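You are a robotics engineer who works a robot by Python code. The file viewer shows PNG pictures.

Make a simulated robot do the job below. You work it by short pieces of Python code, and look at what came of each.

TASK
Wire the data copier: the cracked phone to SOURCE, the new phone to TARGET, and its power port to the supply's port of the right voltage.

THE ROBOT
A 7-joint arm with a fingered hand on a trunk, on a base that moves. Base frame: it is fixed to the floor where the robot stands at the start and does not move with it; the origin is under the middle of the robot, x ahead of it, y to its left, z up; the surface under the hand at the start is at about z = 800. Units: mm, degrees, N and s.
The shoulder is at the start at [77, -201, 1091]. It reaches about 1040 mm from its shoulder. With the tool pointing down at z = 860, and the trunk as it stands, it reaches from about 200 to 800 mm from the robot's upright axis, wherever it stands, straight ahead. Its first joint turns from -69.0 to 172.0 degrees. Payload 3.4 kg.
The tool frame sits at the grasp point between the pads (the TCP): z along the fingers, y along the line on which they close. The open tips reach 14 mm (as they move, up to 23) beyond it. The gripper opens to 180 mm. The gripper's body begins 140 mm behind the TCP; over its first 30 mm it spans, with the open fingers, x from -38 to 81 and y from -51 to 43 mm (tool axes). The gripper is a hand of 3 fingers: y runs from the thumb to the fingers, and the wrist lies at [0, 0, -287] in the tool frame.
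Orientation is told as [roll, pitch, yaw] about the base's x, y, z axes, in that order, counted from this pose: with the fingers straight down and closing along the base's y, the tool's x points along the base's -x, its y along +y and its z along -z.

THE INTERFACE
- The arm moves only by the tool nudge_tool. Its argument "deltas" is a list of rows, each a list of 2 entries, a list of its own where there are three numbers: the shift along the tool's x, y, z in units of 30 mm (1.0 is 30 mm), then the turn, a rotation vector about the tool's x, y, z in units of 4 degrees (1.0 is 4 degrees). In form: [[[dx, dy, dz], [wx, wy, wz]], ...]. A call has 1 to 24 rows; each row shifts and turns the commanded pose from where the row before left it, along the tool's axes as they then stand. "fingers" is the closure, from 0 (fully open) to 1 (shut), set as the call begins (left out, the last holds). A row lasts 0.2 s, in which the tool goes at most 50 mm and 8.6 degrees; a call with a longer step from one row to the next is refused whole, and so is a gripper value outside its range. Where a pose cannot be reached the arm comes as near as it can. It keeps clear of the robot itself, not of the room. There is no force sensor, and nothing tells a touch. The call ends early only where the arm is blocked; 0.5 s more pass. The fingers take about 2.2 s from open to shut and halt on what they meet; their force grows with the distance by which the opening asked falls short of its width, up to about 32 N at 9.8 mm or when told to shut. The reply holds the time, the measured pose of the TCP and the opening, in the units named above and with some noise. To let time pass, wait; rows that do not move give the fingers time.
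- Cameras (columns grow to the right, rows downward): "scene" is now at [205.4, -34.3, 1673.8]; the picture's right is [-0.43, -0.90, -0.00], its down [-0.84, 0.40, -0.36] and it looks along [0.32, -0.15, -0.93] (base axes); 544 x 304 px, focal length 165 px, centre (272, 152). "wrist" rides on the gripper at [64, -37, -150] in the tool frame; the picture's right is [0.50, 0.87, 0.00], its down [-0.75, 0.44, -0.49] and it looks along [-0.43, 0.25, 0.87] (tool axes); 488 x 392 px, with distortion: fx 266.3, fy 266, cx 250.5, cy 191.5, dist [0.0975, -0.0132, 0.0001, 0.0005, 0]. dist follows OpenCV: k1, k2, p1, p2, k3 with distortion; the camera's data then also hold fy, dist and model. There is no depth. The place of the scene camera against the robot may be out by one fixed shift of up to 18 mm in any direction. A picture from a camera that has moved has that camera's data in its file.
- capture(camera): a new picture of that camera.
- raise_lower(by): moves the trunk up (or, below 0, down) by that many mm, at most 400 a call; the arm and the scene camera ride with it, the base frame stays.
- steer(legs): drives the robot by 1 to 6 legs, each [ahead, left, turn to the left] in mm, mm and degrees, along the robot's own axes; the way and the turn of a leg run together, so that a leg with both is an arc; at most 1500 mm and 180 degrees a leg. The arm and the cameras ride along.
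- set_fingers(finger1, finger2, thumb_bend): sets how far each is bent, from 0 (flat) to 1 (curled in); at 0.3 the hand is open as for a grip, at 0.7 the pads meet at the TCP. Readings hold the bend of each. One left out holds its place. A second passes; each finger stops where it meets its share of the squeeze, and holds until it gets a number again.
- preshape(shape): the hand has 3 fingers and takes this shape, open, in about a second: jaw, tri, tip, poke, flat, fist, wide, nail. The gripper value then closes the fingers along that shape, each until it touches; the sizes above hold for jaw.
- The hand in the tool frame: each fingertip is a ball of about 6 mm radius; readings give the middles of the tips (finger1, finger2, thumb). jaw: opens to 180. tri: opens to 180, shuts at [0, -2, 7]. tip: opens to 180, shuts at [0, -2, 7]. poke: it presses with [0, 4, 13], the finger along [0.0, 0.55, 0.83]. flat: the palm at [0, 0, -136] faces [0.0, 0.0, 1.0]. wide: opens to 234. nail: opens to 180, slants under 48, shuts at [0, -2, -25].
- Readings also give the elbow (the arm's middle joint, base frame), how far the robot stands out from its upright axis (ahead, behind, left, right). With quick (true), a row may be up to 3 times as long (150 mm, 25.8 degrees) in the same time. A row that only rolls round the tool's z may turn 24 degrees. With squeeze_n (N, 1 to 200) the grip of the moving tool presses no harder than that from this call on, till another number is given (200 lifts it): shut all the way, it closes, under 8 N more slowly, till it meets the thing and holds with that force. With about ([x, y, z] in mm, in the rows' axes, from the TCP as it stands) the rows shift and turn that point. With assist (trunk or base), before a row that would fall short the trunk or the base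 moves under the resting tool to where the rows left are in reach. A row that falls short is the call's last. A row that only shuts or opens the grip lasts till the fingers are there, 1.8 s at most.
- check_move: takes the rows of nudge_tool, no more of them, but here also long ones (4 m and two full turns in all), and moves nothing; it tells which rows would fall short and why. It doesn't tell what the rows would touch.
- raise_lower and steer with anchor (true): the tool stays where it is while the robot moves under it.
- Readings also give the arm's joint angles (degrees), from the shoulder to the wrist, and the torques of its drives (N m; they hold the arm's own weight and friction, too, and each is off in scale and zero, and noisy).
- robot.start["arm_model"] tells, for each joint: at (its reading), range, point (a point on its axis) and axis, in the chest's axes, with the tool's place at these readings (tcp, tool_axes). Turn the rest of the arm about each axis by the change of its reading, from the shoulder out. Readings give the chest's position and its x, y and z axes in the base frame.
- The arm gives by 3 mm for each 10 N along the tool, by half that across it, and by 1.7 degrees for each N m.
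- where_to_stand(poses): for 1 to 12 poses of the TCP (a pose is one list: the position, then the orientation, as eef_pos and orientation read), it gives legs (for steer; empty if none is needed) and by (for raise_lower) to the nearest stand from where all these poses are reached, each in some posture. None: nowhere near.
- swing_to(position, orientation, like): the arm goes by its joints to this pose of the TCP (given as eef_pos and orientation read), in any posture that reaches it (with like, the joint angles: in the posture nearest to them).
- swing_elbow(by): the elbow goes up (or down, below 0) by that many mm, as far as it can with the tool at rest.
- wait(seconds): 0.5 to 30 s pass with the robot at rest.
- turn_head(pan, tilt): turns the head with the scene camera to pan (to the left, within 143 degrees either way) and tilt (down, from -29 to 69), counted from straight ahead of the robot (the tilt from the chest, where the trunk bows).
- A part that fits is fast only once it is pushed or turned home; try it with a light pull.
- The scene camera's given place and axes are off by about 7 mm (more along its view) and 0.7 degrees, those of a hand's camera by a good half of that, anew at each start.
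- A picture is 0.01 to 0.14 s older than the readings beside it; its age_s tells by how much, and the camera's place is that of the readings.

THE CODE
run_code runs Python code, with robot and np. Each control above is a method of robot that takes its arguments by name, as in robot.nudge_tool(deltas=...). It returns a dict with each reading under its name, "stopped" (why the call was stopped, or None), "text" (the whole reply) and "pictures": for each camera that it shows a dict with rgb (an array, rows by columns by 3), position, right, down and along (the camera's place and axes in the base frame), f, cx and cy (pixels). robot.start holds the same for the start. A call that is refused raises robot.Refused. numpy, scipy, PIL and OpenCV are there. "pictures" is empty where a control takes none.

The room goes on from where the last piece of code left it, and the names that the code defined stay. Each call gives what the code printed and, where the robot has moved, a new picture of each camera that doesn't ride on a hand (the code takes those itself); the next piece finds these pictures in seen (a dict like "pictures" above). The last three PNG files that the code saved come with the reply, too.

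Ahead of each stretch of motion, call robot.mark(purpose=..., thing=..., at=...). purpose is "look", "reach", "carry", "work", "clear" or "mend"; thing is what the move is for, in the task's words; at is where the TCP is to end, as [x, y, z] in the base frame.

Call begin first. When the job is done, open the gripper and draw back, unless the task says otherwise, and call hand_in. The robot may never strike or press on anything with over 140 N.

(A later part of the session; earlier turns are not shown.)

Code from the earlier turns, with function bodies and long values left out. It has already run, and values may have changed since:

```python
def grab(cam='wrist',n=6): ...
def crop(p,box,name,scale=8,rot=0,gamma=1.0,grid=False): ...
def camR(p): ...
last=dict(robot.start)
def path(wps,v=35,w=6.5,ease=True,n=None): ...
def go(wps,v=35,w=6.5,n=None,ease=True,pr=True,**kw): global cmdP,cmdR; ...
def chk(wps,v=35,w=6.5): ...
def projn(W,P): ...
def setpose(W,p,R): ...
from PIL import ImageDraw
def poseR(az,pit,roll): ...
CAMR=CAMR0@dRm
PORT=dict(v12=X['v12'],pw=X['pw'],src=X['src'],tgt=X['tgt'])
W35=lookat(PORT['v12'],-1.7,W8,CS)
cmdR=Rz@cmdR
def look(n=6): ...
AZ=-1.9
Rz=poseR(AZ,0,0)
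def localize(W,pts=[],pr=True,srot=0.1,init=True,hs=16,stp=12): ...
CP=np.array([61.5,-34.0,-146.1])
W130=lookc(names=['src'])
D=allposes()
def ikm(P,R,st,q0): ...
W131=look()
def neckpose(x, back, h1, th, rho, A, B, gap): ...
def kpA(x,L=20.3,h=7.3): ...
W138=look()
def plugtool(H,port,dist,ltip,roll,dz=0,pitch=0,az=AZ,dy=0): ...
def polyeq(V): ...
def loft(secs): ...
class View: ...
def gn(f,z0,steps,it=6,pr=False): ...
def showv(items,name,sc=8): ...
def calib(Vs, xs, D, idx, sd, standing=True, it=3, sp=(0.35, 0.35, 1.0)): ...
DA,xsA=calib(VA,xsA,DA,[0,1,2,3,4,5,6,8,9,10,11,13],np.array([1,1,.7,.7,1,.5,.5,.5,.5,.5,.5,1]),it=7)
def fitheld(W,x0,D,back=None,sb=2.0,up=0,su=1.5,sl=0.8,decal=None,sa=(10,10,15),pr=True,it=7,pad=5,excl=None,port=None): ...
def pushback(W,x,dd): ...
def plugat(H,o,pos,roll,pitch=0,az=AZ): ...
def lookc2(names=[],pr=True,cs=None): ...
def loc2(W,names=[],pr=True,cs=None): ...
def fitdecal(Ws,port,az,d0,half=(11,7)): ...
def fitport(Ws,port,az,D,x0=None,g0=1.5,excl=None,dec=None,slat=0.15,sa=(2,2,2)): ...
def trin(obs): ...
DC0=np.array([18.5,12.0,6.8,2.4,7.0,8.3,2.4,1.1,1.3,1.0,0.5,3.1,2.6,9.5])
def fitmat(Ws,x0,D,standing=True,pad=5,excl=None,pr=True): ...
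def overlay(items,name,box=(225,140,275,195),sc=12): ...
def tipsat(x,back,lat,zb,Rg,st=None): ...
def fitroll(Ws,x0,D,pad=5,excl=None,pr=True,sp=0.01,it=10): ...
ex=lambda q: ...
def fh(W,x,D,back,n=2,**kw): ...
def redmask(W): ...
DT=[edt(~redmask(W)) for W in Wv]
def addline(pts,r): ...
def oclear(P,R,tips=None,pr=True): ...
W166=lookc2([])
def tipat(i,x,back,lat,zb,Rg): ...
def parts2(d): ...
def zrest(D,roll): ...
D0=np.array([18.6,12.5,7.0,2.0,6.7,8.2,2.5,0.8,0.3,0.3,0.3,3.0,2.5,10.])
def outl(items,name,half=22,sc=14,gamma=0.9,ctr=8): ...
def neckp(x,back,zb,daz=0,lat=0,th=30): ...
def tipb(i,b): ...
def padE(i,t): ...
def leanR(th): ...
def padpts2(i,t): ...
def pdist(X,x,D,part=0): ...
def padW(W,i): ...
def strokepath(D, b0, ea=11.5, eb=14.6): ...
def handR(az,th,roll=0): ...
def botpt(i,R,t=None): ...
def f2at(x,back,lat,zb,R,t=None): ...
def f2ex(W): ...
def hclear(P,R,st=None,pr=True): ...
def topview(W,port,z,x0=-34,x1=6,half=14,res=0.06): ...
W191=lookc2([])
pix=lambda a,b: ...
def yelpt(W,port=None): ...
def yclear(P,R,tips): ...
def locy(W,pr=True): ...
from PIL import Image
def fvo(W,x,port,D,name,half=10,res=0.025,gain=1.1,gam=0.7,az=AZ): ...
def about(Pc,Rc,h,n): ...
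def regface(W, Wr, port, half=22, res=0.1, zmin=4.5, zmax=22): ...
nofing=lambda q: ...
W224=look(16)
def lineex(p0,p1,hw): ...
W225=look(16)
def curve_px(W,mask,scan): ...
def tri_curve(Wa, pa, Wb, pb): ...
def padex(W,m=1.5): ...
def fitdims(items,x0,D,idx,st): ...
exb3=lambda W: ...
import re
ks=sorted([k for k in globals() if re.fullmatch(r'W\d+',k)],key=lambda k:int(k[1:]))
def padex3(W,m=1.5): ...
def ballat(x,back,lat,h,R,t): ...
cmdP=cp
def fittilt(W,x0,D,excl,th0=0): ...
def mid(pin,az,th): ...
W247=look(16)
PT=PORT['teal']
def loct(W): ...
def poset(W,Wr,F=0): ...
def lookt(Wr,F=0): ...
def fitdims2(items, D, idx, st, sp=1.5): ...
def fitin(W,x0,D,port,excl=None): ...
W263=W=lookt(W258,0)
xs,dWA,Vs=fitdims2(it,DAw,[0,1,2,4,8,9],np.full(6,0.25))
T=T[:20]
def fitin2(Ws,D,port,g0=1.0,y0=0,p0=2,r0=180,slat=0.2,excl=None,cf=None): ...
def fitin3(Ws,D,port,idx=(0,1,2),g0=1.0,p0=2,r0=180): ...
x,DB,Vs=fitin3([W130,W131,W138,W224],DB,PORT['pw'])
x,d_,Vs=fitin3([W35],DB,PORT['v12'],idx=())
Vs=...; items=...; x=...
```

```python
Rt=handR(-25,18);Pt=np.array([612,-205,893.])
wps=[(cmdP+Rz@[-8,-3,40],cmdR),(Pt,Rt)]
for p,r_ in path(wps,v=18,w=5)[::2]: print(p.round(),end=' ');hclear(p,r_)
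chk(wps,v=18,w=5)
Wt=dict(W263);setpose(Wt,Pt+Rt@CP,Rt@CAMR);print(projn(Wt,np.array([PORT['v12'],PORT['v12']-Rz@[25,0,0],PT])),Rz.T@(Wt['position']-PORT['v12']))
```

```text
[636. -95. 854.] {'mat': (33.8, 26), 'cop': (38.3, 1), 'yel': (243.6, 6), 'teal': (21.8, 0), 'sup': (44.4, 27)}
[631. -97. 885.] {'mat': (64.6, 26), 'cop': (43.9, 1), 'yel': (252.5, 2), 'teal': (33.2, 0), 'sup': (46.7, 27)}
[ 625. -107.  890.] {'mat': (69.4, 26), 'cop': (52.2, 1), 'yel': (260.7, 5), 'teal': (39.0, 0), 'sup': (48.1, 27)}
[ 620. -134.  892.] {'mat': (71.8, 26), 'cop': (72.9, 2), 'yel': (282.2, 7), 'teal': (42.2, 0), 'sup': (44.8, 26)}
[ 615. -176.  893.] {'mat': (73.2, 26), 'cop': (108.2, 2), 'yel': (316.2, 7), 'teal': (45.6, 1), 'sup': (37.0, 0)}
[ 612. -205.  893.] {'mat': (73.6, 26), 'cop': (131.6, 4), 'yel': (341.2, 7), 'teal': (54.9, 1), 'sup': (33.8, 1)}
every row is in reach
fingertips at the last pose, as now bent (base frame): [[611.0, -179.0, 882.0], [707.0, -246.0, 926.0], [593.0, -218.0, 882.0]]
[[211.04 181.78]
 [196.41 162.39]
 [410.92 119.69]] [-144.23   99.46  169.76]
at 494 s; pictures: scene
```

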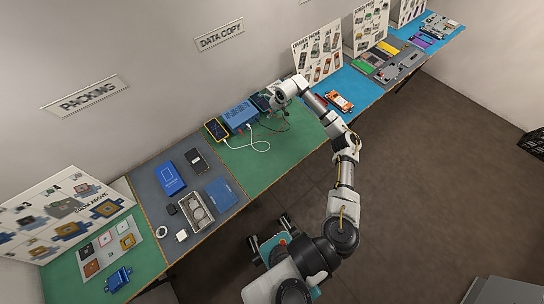

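```python
Pt=np.array([588,-205,888.]);setpose(Wt,Pt+Rt@CP,Rt@CAMR);print(projn(Wt,np.array([PORT['v12'],PORT['v12']-Rz@[25,0,0]])))
wps=[(cmdP+Rz@[-8,-3,40],cmdR),(Pt,Rt)]
robot.mark(purpose='look',thing="black plug in the supply's 12 V port",at=[588,-205,888])
go(wps,v=18,w=5)
W264=W=look(24);localize(W)
Image.fromarray(np.clip(W['rgb'],0,255).astype(np.uint8)).resize((1464,1176),Image.LANCZOS).save('w.png')
u,v=projn(W,PORT['v12']-Rz@[8,0,0])[0].round().astype(int);crop(W,(u-25,v-25,u+25,v+25),'c.png',scale=16,gamma=0.55)
x,d_,Vs=fitin3([W35,W264],DB,PORT['v12'],idx=());showv([(V,x,d_) for V in Vs],'v.png',sc=10)
x,d_,Vs=fitin3([W264],DB,PORT['v12'],idx=())
```

```text
[[223.55 201.65]
 [210.7  184.8 ]]
t 496.9 stop None P [ 586.4 -200.9  888. ] dP [-1.6  4.1 -0. ] dR [-0.13  0.41  0.15] q [86.9, 54.6, -50.7, 63.9, -116.4, 93.8, 136.2] bend [0.62, 0.2, 0.62] tips [[21.0, 11.8, 6.9], [-96.7, 56.2, 0.5], [-0.3, -25.3, 6.7]]
loc n 42 [-0.27  2.41 -0.2  -0.01 -0.06  0.05] mat res 0.17 pt res [] vs cmd [-1.48  3.29 -0.23]
front [-1.73  0.51  0.85] ypr [ -2.69  -0.92 183.4 ] [] rms 6.5
front [ 0.33  0.05 -0.09] ypr [ -0.29   2.15 182.59] [] rms 6.0
at 497 s; pictures: scene, w.png, c.png, v.png
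```

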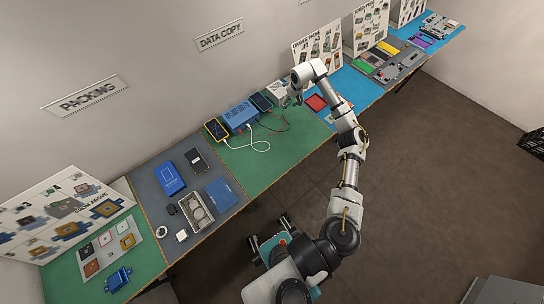

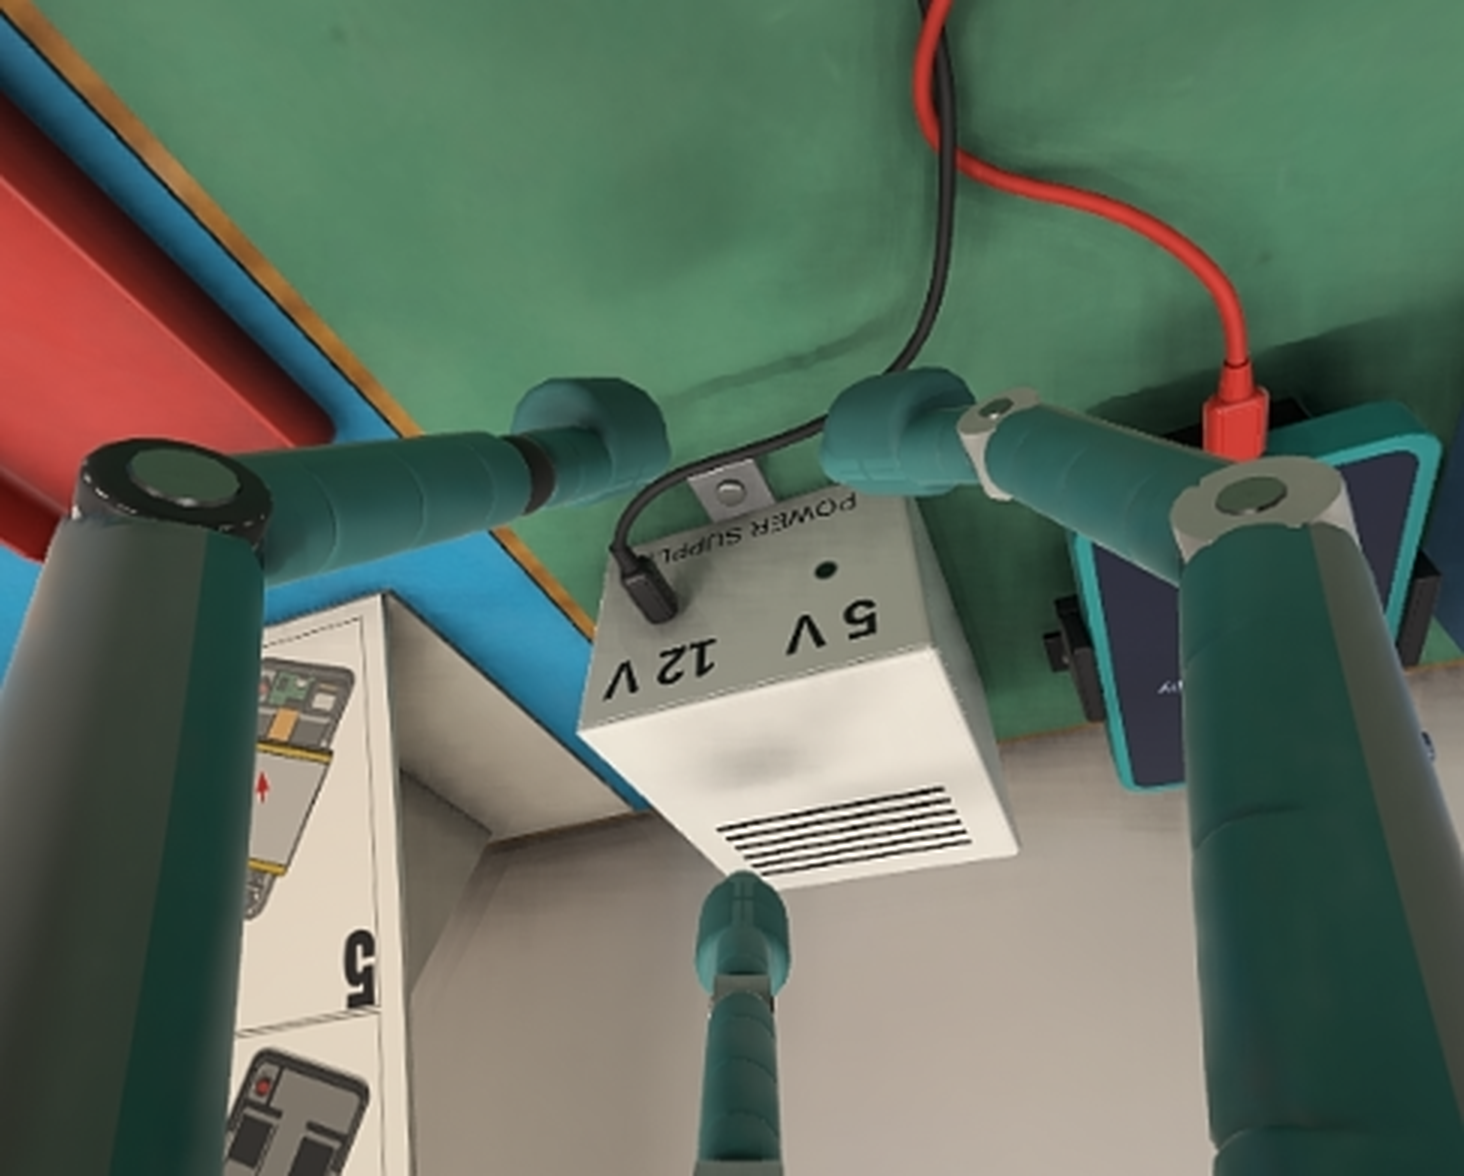

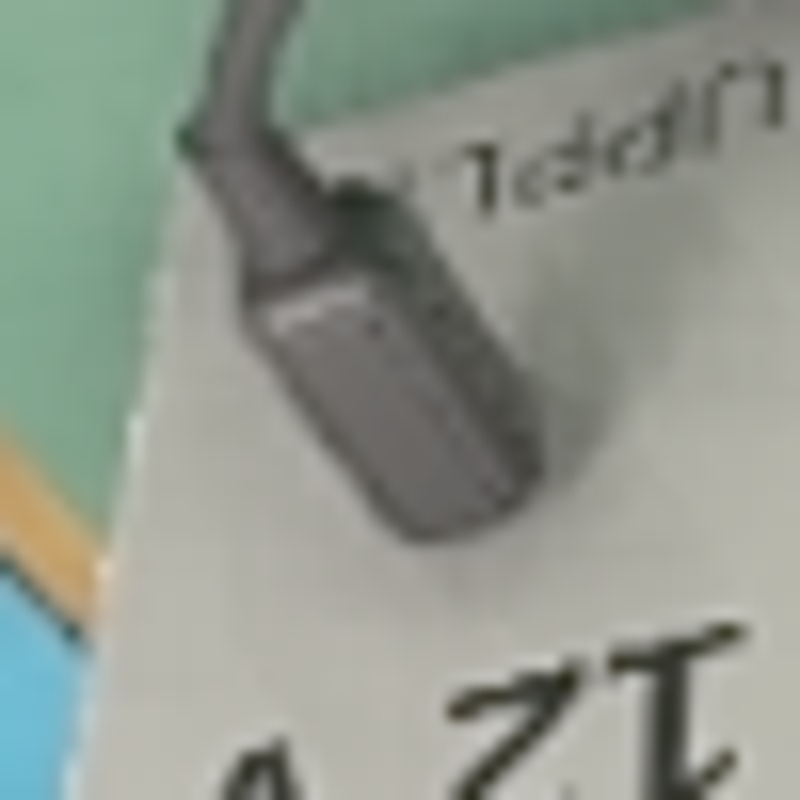

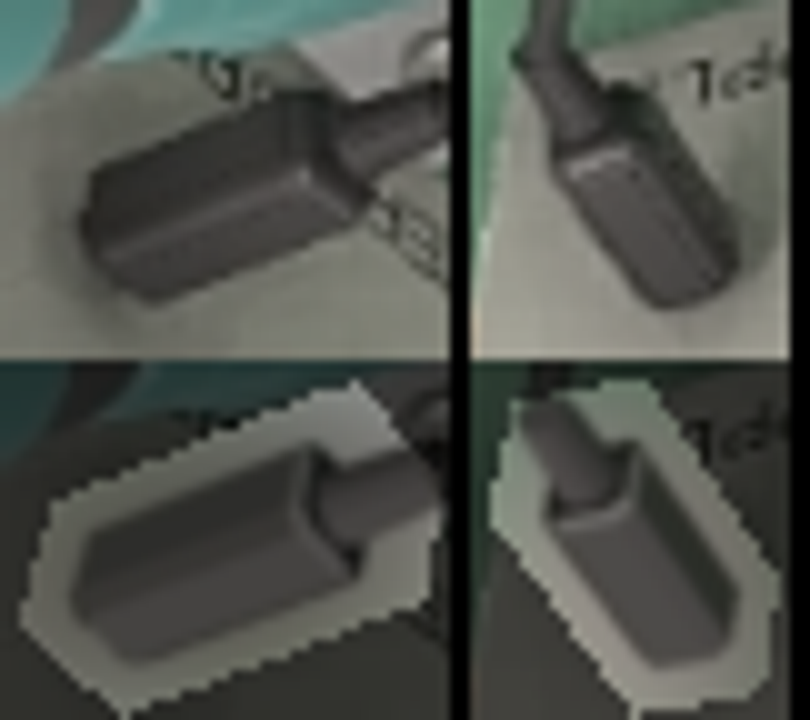

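```python
wps=[(np.array([565.,-190,950]),handR(-22,18)),(np.array([500.,-110,1000]),handR(-10,15))]
ps=path(wps,25,6.5)
print(len(ps))
opn={'fingertips':[[83,48,7],[-83,48,7],[0,-96,7]]}
for P,R in ps:
    print(P.round(0),end=' '); hclear(P,R,opn)
chk(wps,25)
```

```text
10
[ 586. -204.  896.] {'mat': (67.4, 26), 'cop': (98.3, 1), 'yel': (300.5, 1), 'teal': (72.3, 0), 'sup': (34.8, 13)}
[ 581. -202.  915.] {'mat': (85.7, 26), 'cop': (104.1, 1), 'yel': (302.4, 1), 'teal': (85.2, 0), 'sup': (53.1, 13)}
[ 573. -196.  935.] {'mat': (106.0, 26), 'cop': (114.2, 1), 'yel': (304.4, 1), 'teal': (103.6, 0), 'sup': (73.5, 13)}
[ 564. -190.  951.] {'mat': (121.9, 0), 'cop': (125.7, 1), 'yel': (306.1, 1), 'teal': (121.5, 0), 'sup': (89.3, 13)}
[ 555. -180.  964.] {'mat': (135.3, 0), 'cop': (138.8, 0), 'yel': (308.0, 1), 'teal': (140.9, 0), 'sup': (101.9, 13)}
[ 543. -168.  976.] {'mat': (147.7, 0), 'cop': (153.2, 0), 'yel': (308.7, 1), 'teal': (150.5, 13), 'sup': (114.2, 13)}
[ 531. -152.  986.] {'mat': (158.5, 0), 'cop': (169.1, 0), 'yel': (308.8, 1), 'teal': (155.8, 13), 'sup': (125.9, 13)}
[ 517. -134.  994.] {'mat': (167.1, 0), 'cop': (182.3, 13), 'yel': (308.7, 1), 'teal': (162.2, 13), 'sup': (137.1, 13)}
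[ 505. -118.  999.] {'mat': (171.9, 0), 'cop': (176.7, 13), 'yel': (308.7, 1), 'teal': (168.4, 13), 'sup': (147.3, 13)}
[ 500. -110. 1000.] {'mat': (173.3, 26), 'cop': (174.4, 13), 'yel': (308.7, 1), 'teal': (171.1, 13), 'sup': (152.2, 13)}
every row is in reach
fingertips at the last pose, as now bent (base frame): [[493.0, -84.0, 990.0], [606.0, -124.0, 1027.0], [486.0, -126.0, 990.0]]
at 497 s; pictures: scene
```

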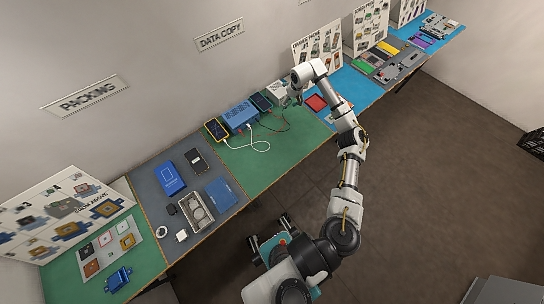

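```python
robot.mark(purpose='clear',thing='data copier with its cables',at=[500,-110,1000])
r=go(wps,v=25,fingers=0)
W265=look(8);S265=grab('scene',8)
crop(W265,(0,0,488,392),'w265.png',scale=3,gamma=0.8)
crop(S265,(190,65,330,175),'s265.png',scale=9,gamma=0.8)
print({k:v for k,v in last.items() if k not in ('pictures','text')})
```

```text
t 499.6 stop None P [ 497.6 -106.   998.3] dP [-2.4  4.  -1.7] dR [-0.43  0.44  0.13] q [96.8, 61.1, -53.5, 83.3, -102.5, 108.6, 136.8] bend [0.3, 0.3, 0.29] tips [[83.5, 47.5, 7.8], [-83.1, 48.0, 8.6], [0.2, -96.6, 7.1]]
{'stopped': None, 'clock': 499.6, 'eef_pos': [497.6, -106.0, 998.3], 'orientation': [7.0, -12.9, -40.6], 'grip_width': 180.2, 'shape': 'nail', 'bend': [0.3, 0.3, 0.29], 'fingertips': [[83.5, 47.5, 7.8], [-83.1, 48.0, 8.6], [0.2, -96.6, 7.1]], 'joint angles': [96.8, 61.1, -53.5, 83.3, -102.5, 108.6, 136.8], 'joint torques': [19.86, 0.87, 8.38, -0.13, 0.88, -0.19, 0.24], 'elbow': [128.6, -168.3, 1099.9], "joints allow a turn about the tool's z of": [30.0, -310.0], 'trunk travel left (down, up)': [-204.0, 339.0], 'robot x, y, heading': [-62.6, 399.6, -10.1], 'stands out': [742.0, 279.0, 264.0, 608.0], 'chest position': [-1.9, 383.2, 1097.9], 'chest axes': [[0.9668, -0.1726, -0.1886], [0.1768, 0.9842, 0.0056], [0.1846, -0.0387, 0.982]], 'head pan, tilt': [-29.9, 65.0]}
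at 500 s; pictures: scene, w265.png, s265.png
```

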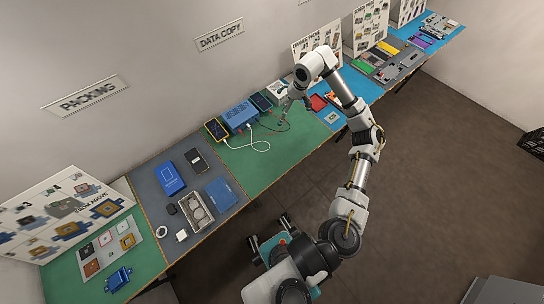

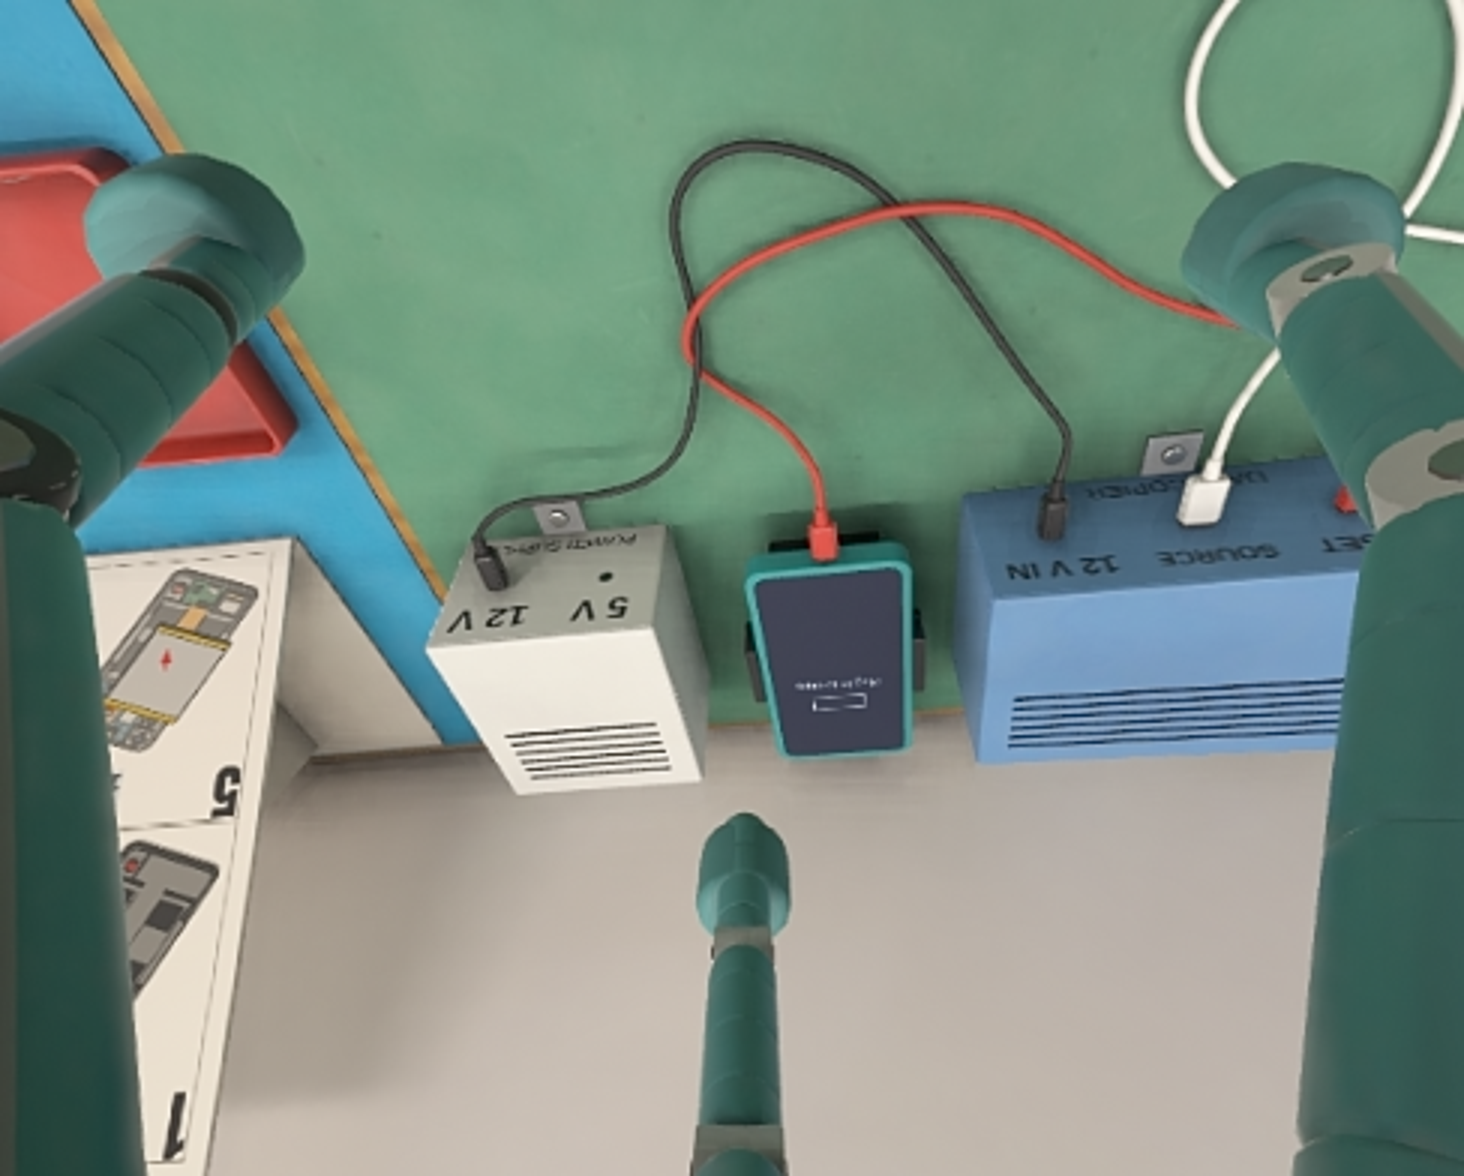

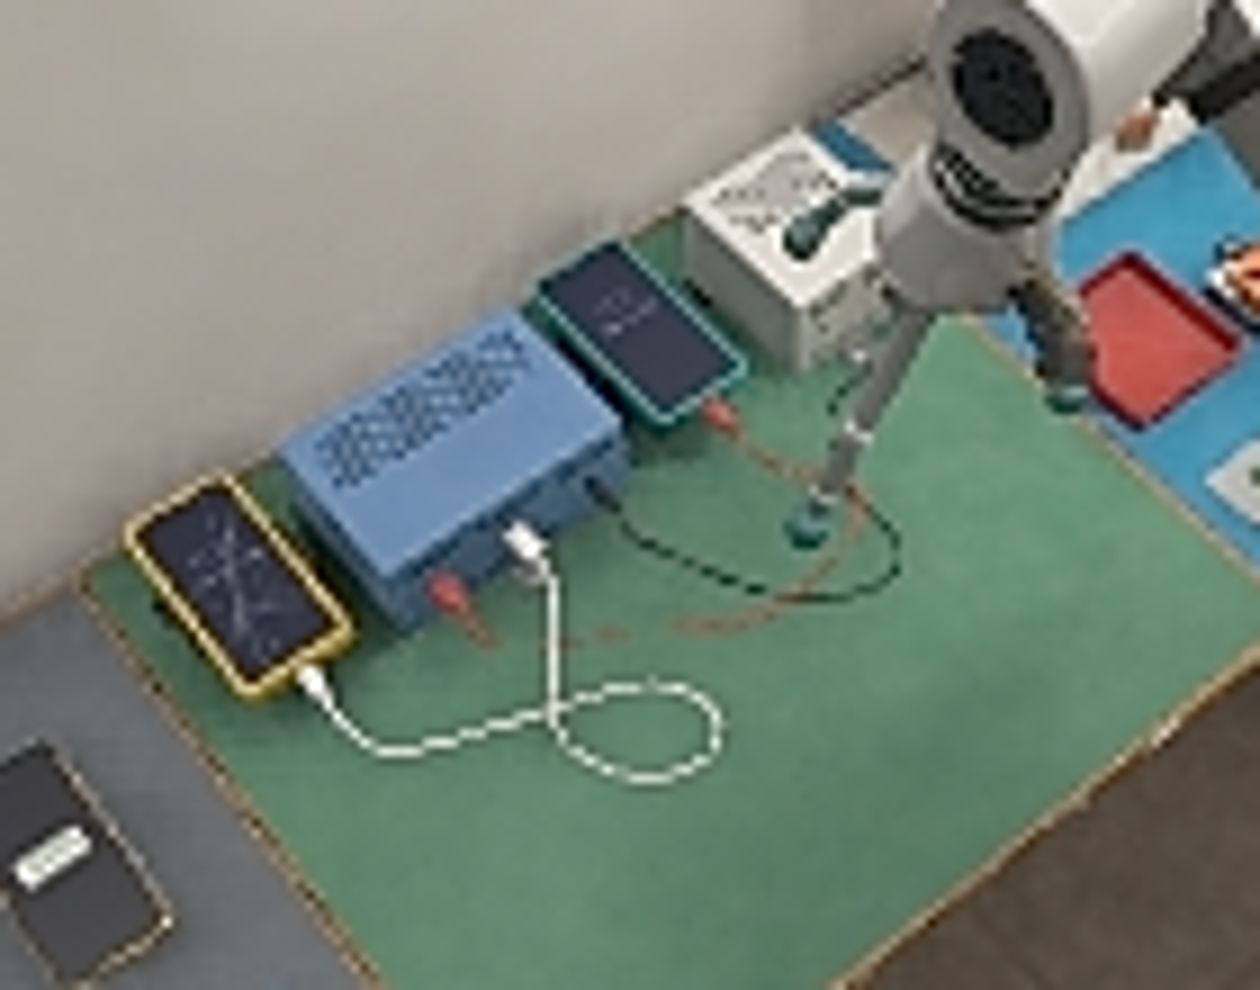

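```python
W266=look(20)
crop(W266,(135,150,315,270),'w266a.png',scale=8,gamma=0.8,rot=180)
crop(W266,(310,140,470,215),'w266b.png',scale=9,gamma=0.7,rot=180)
```

```text
at 500 s; pictures: w266a.png, w266b.png
```

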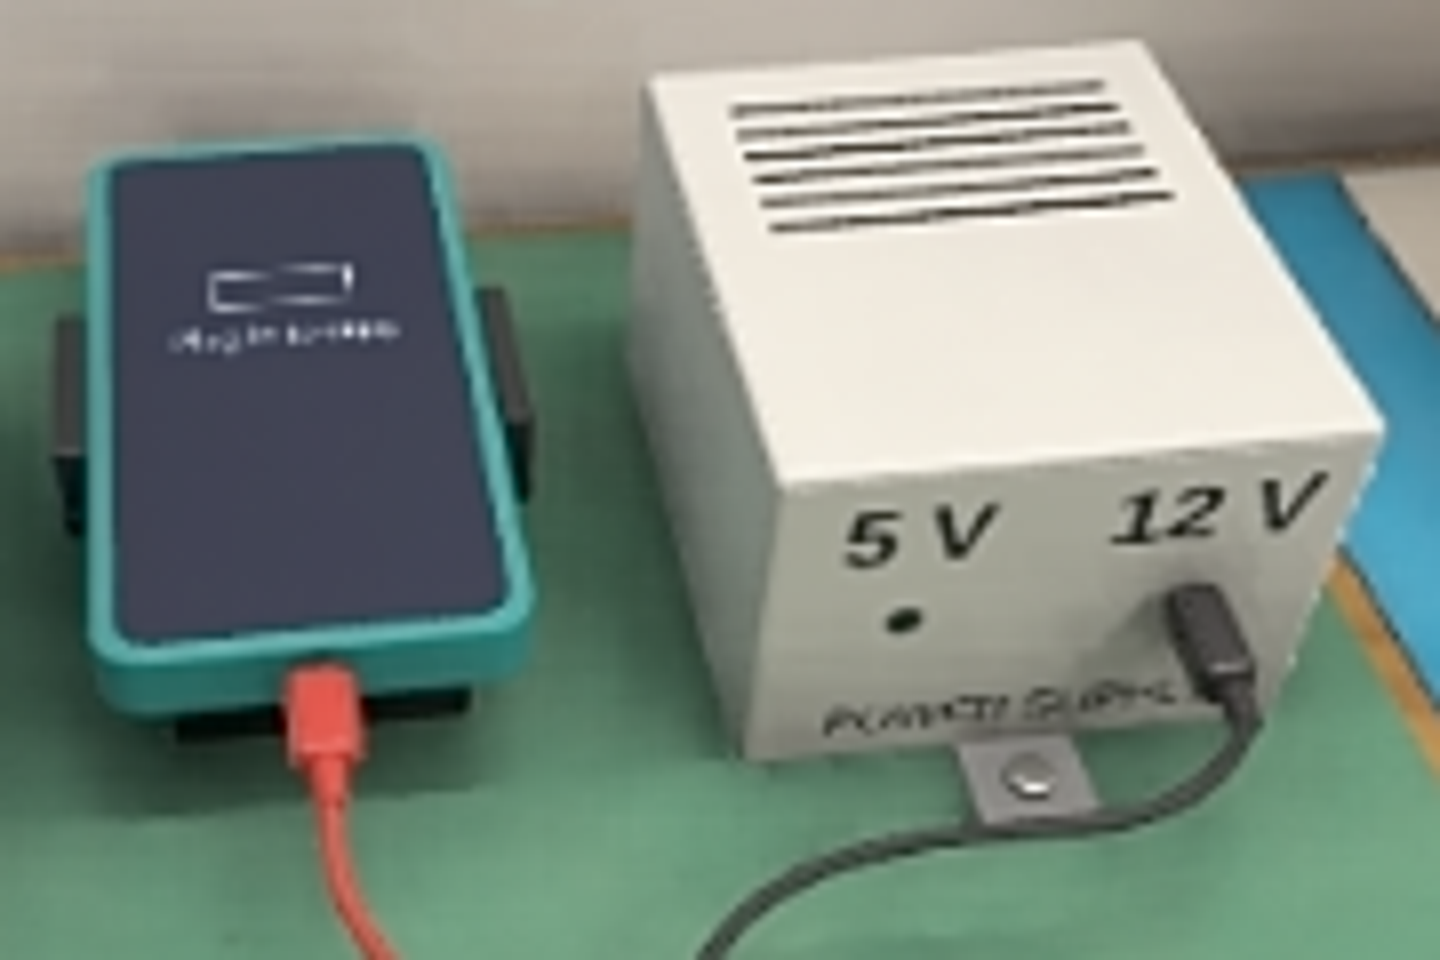

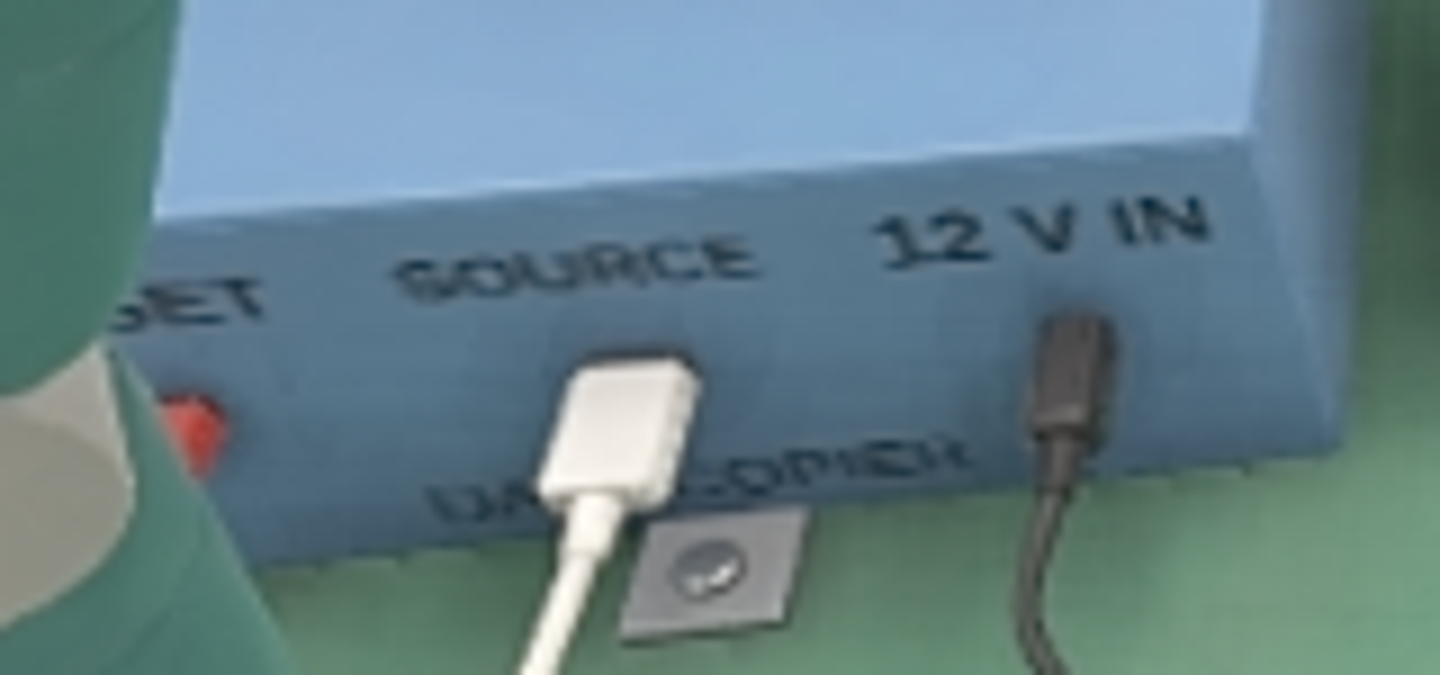

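Request:
hand_in()

```text
Handed in.
```

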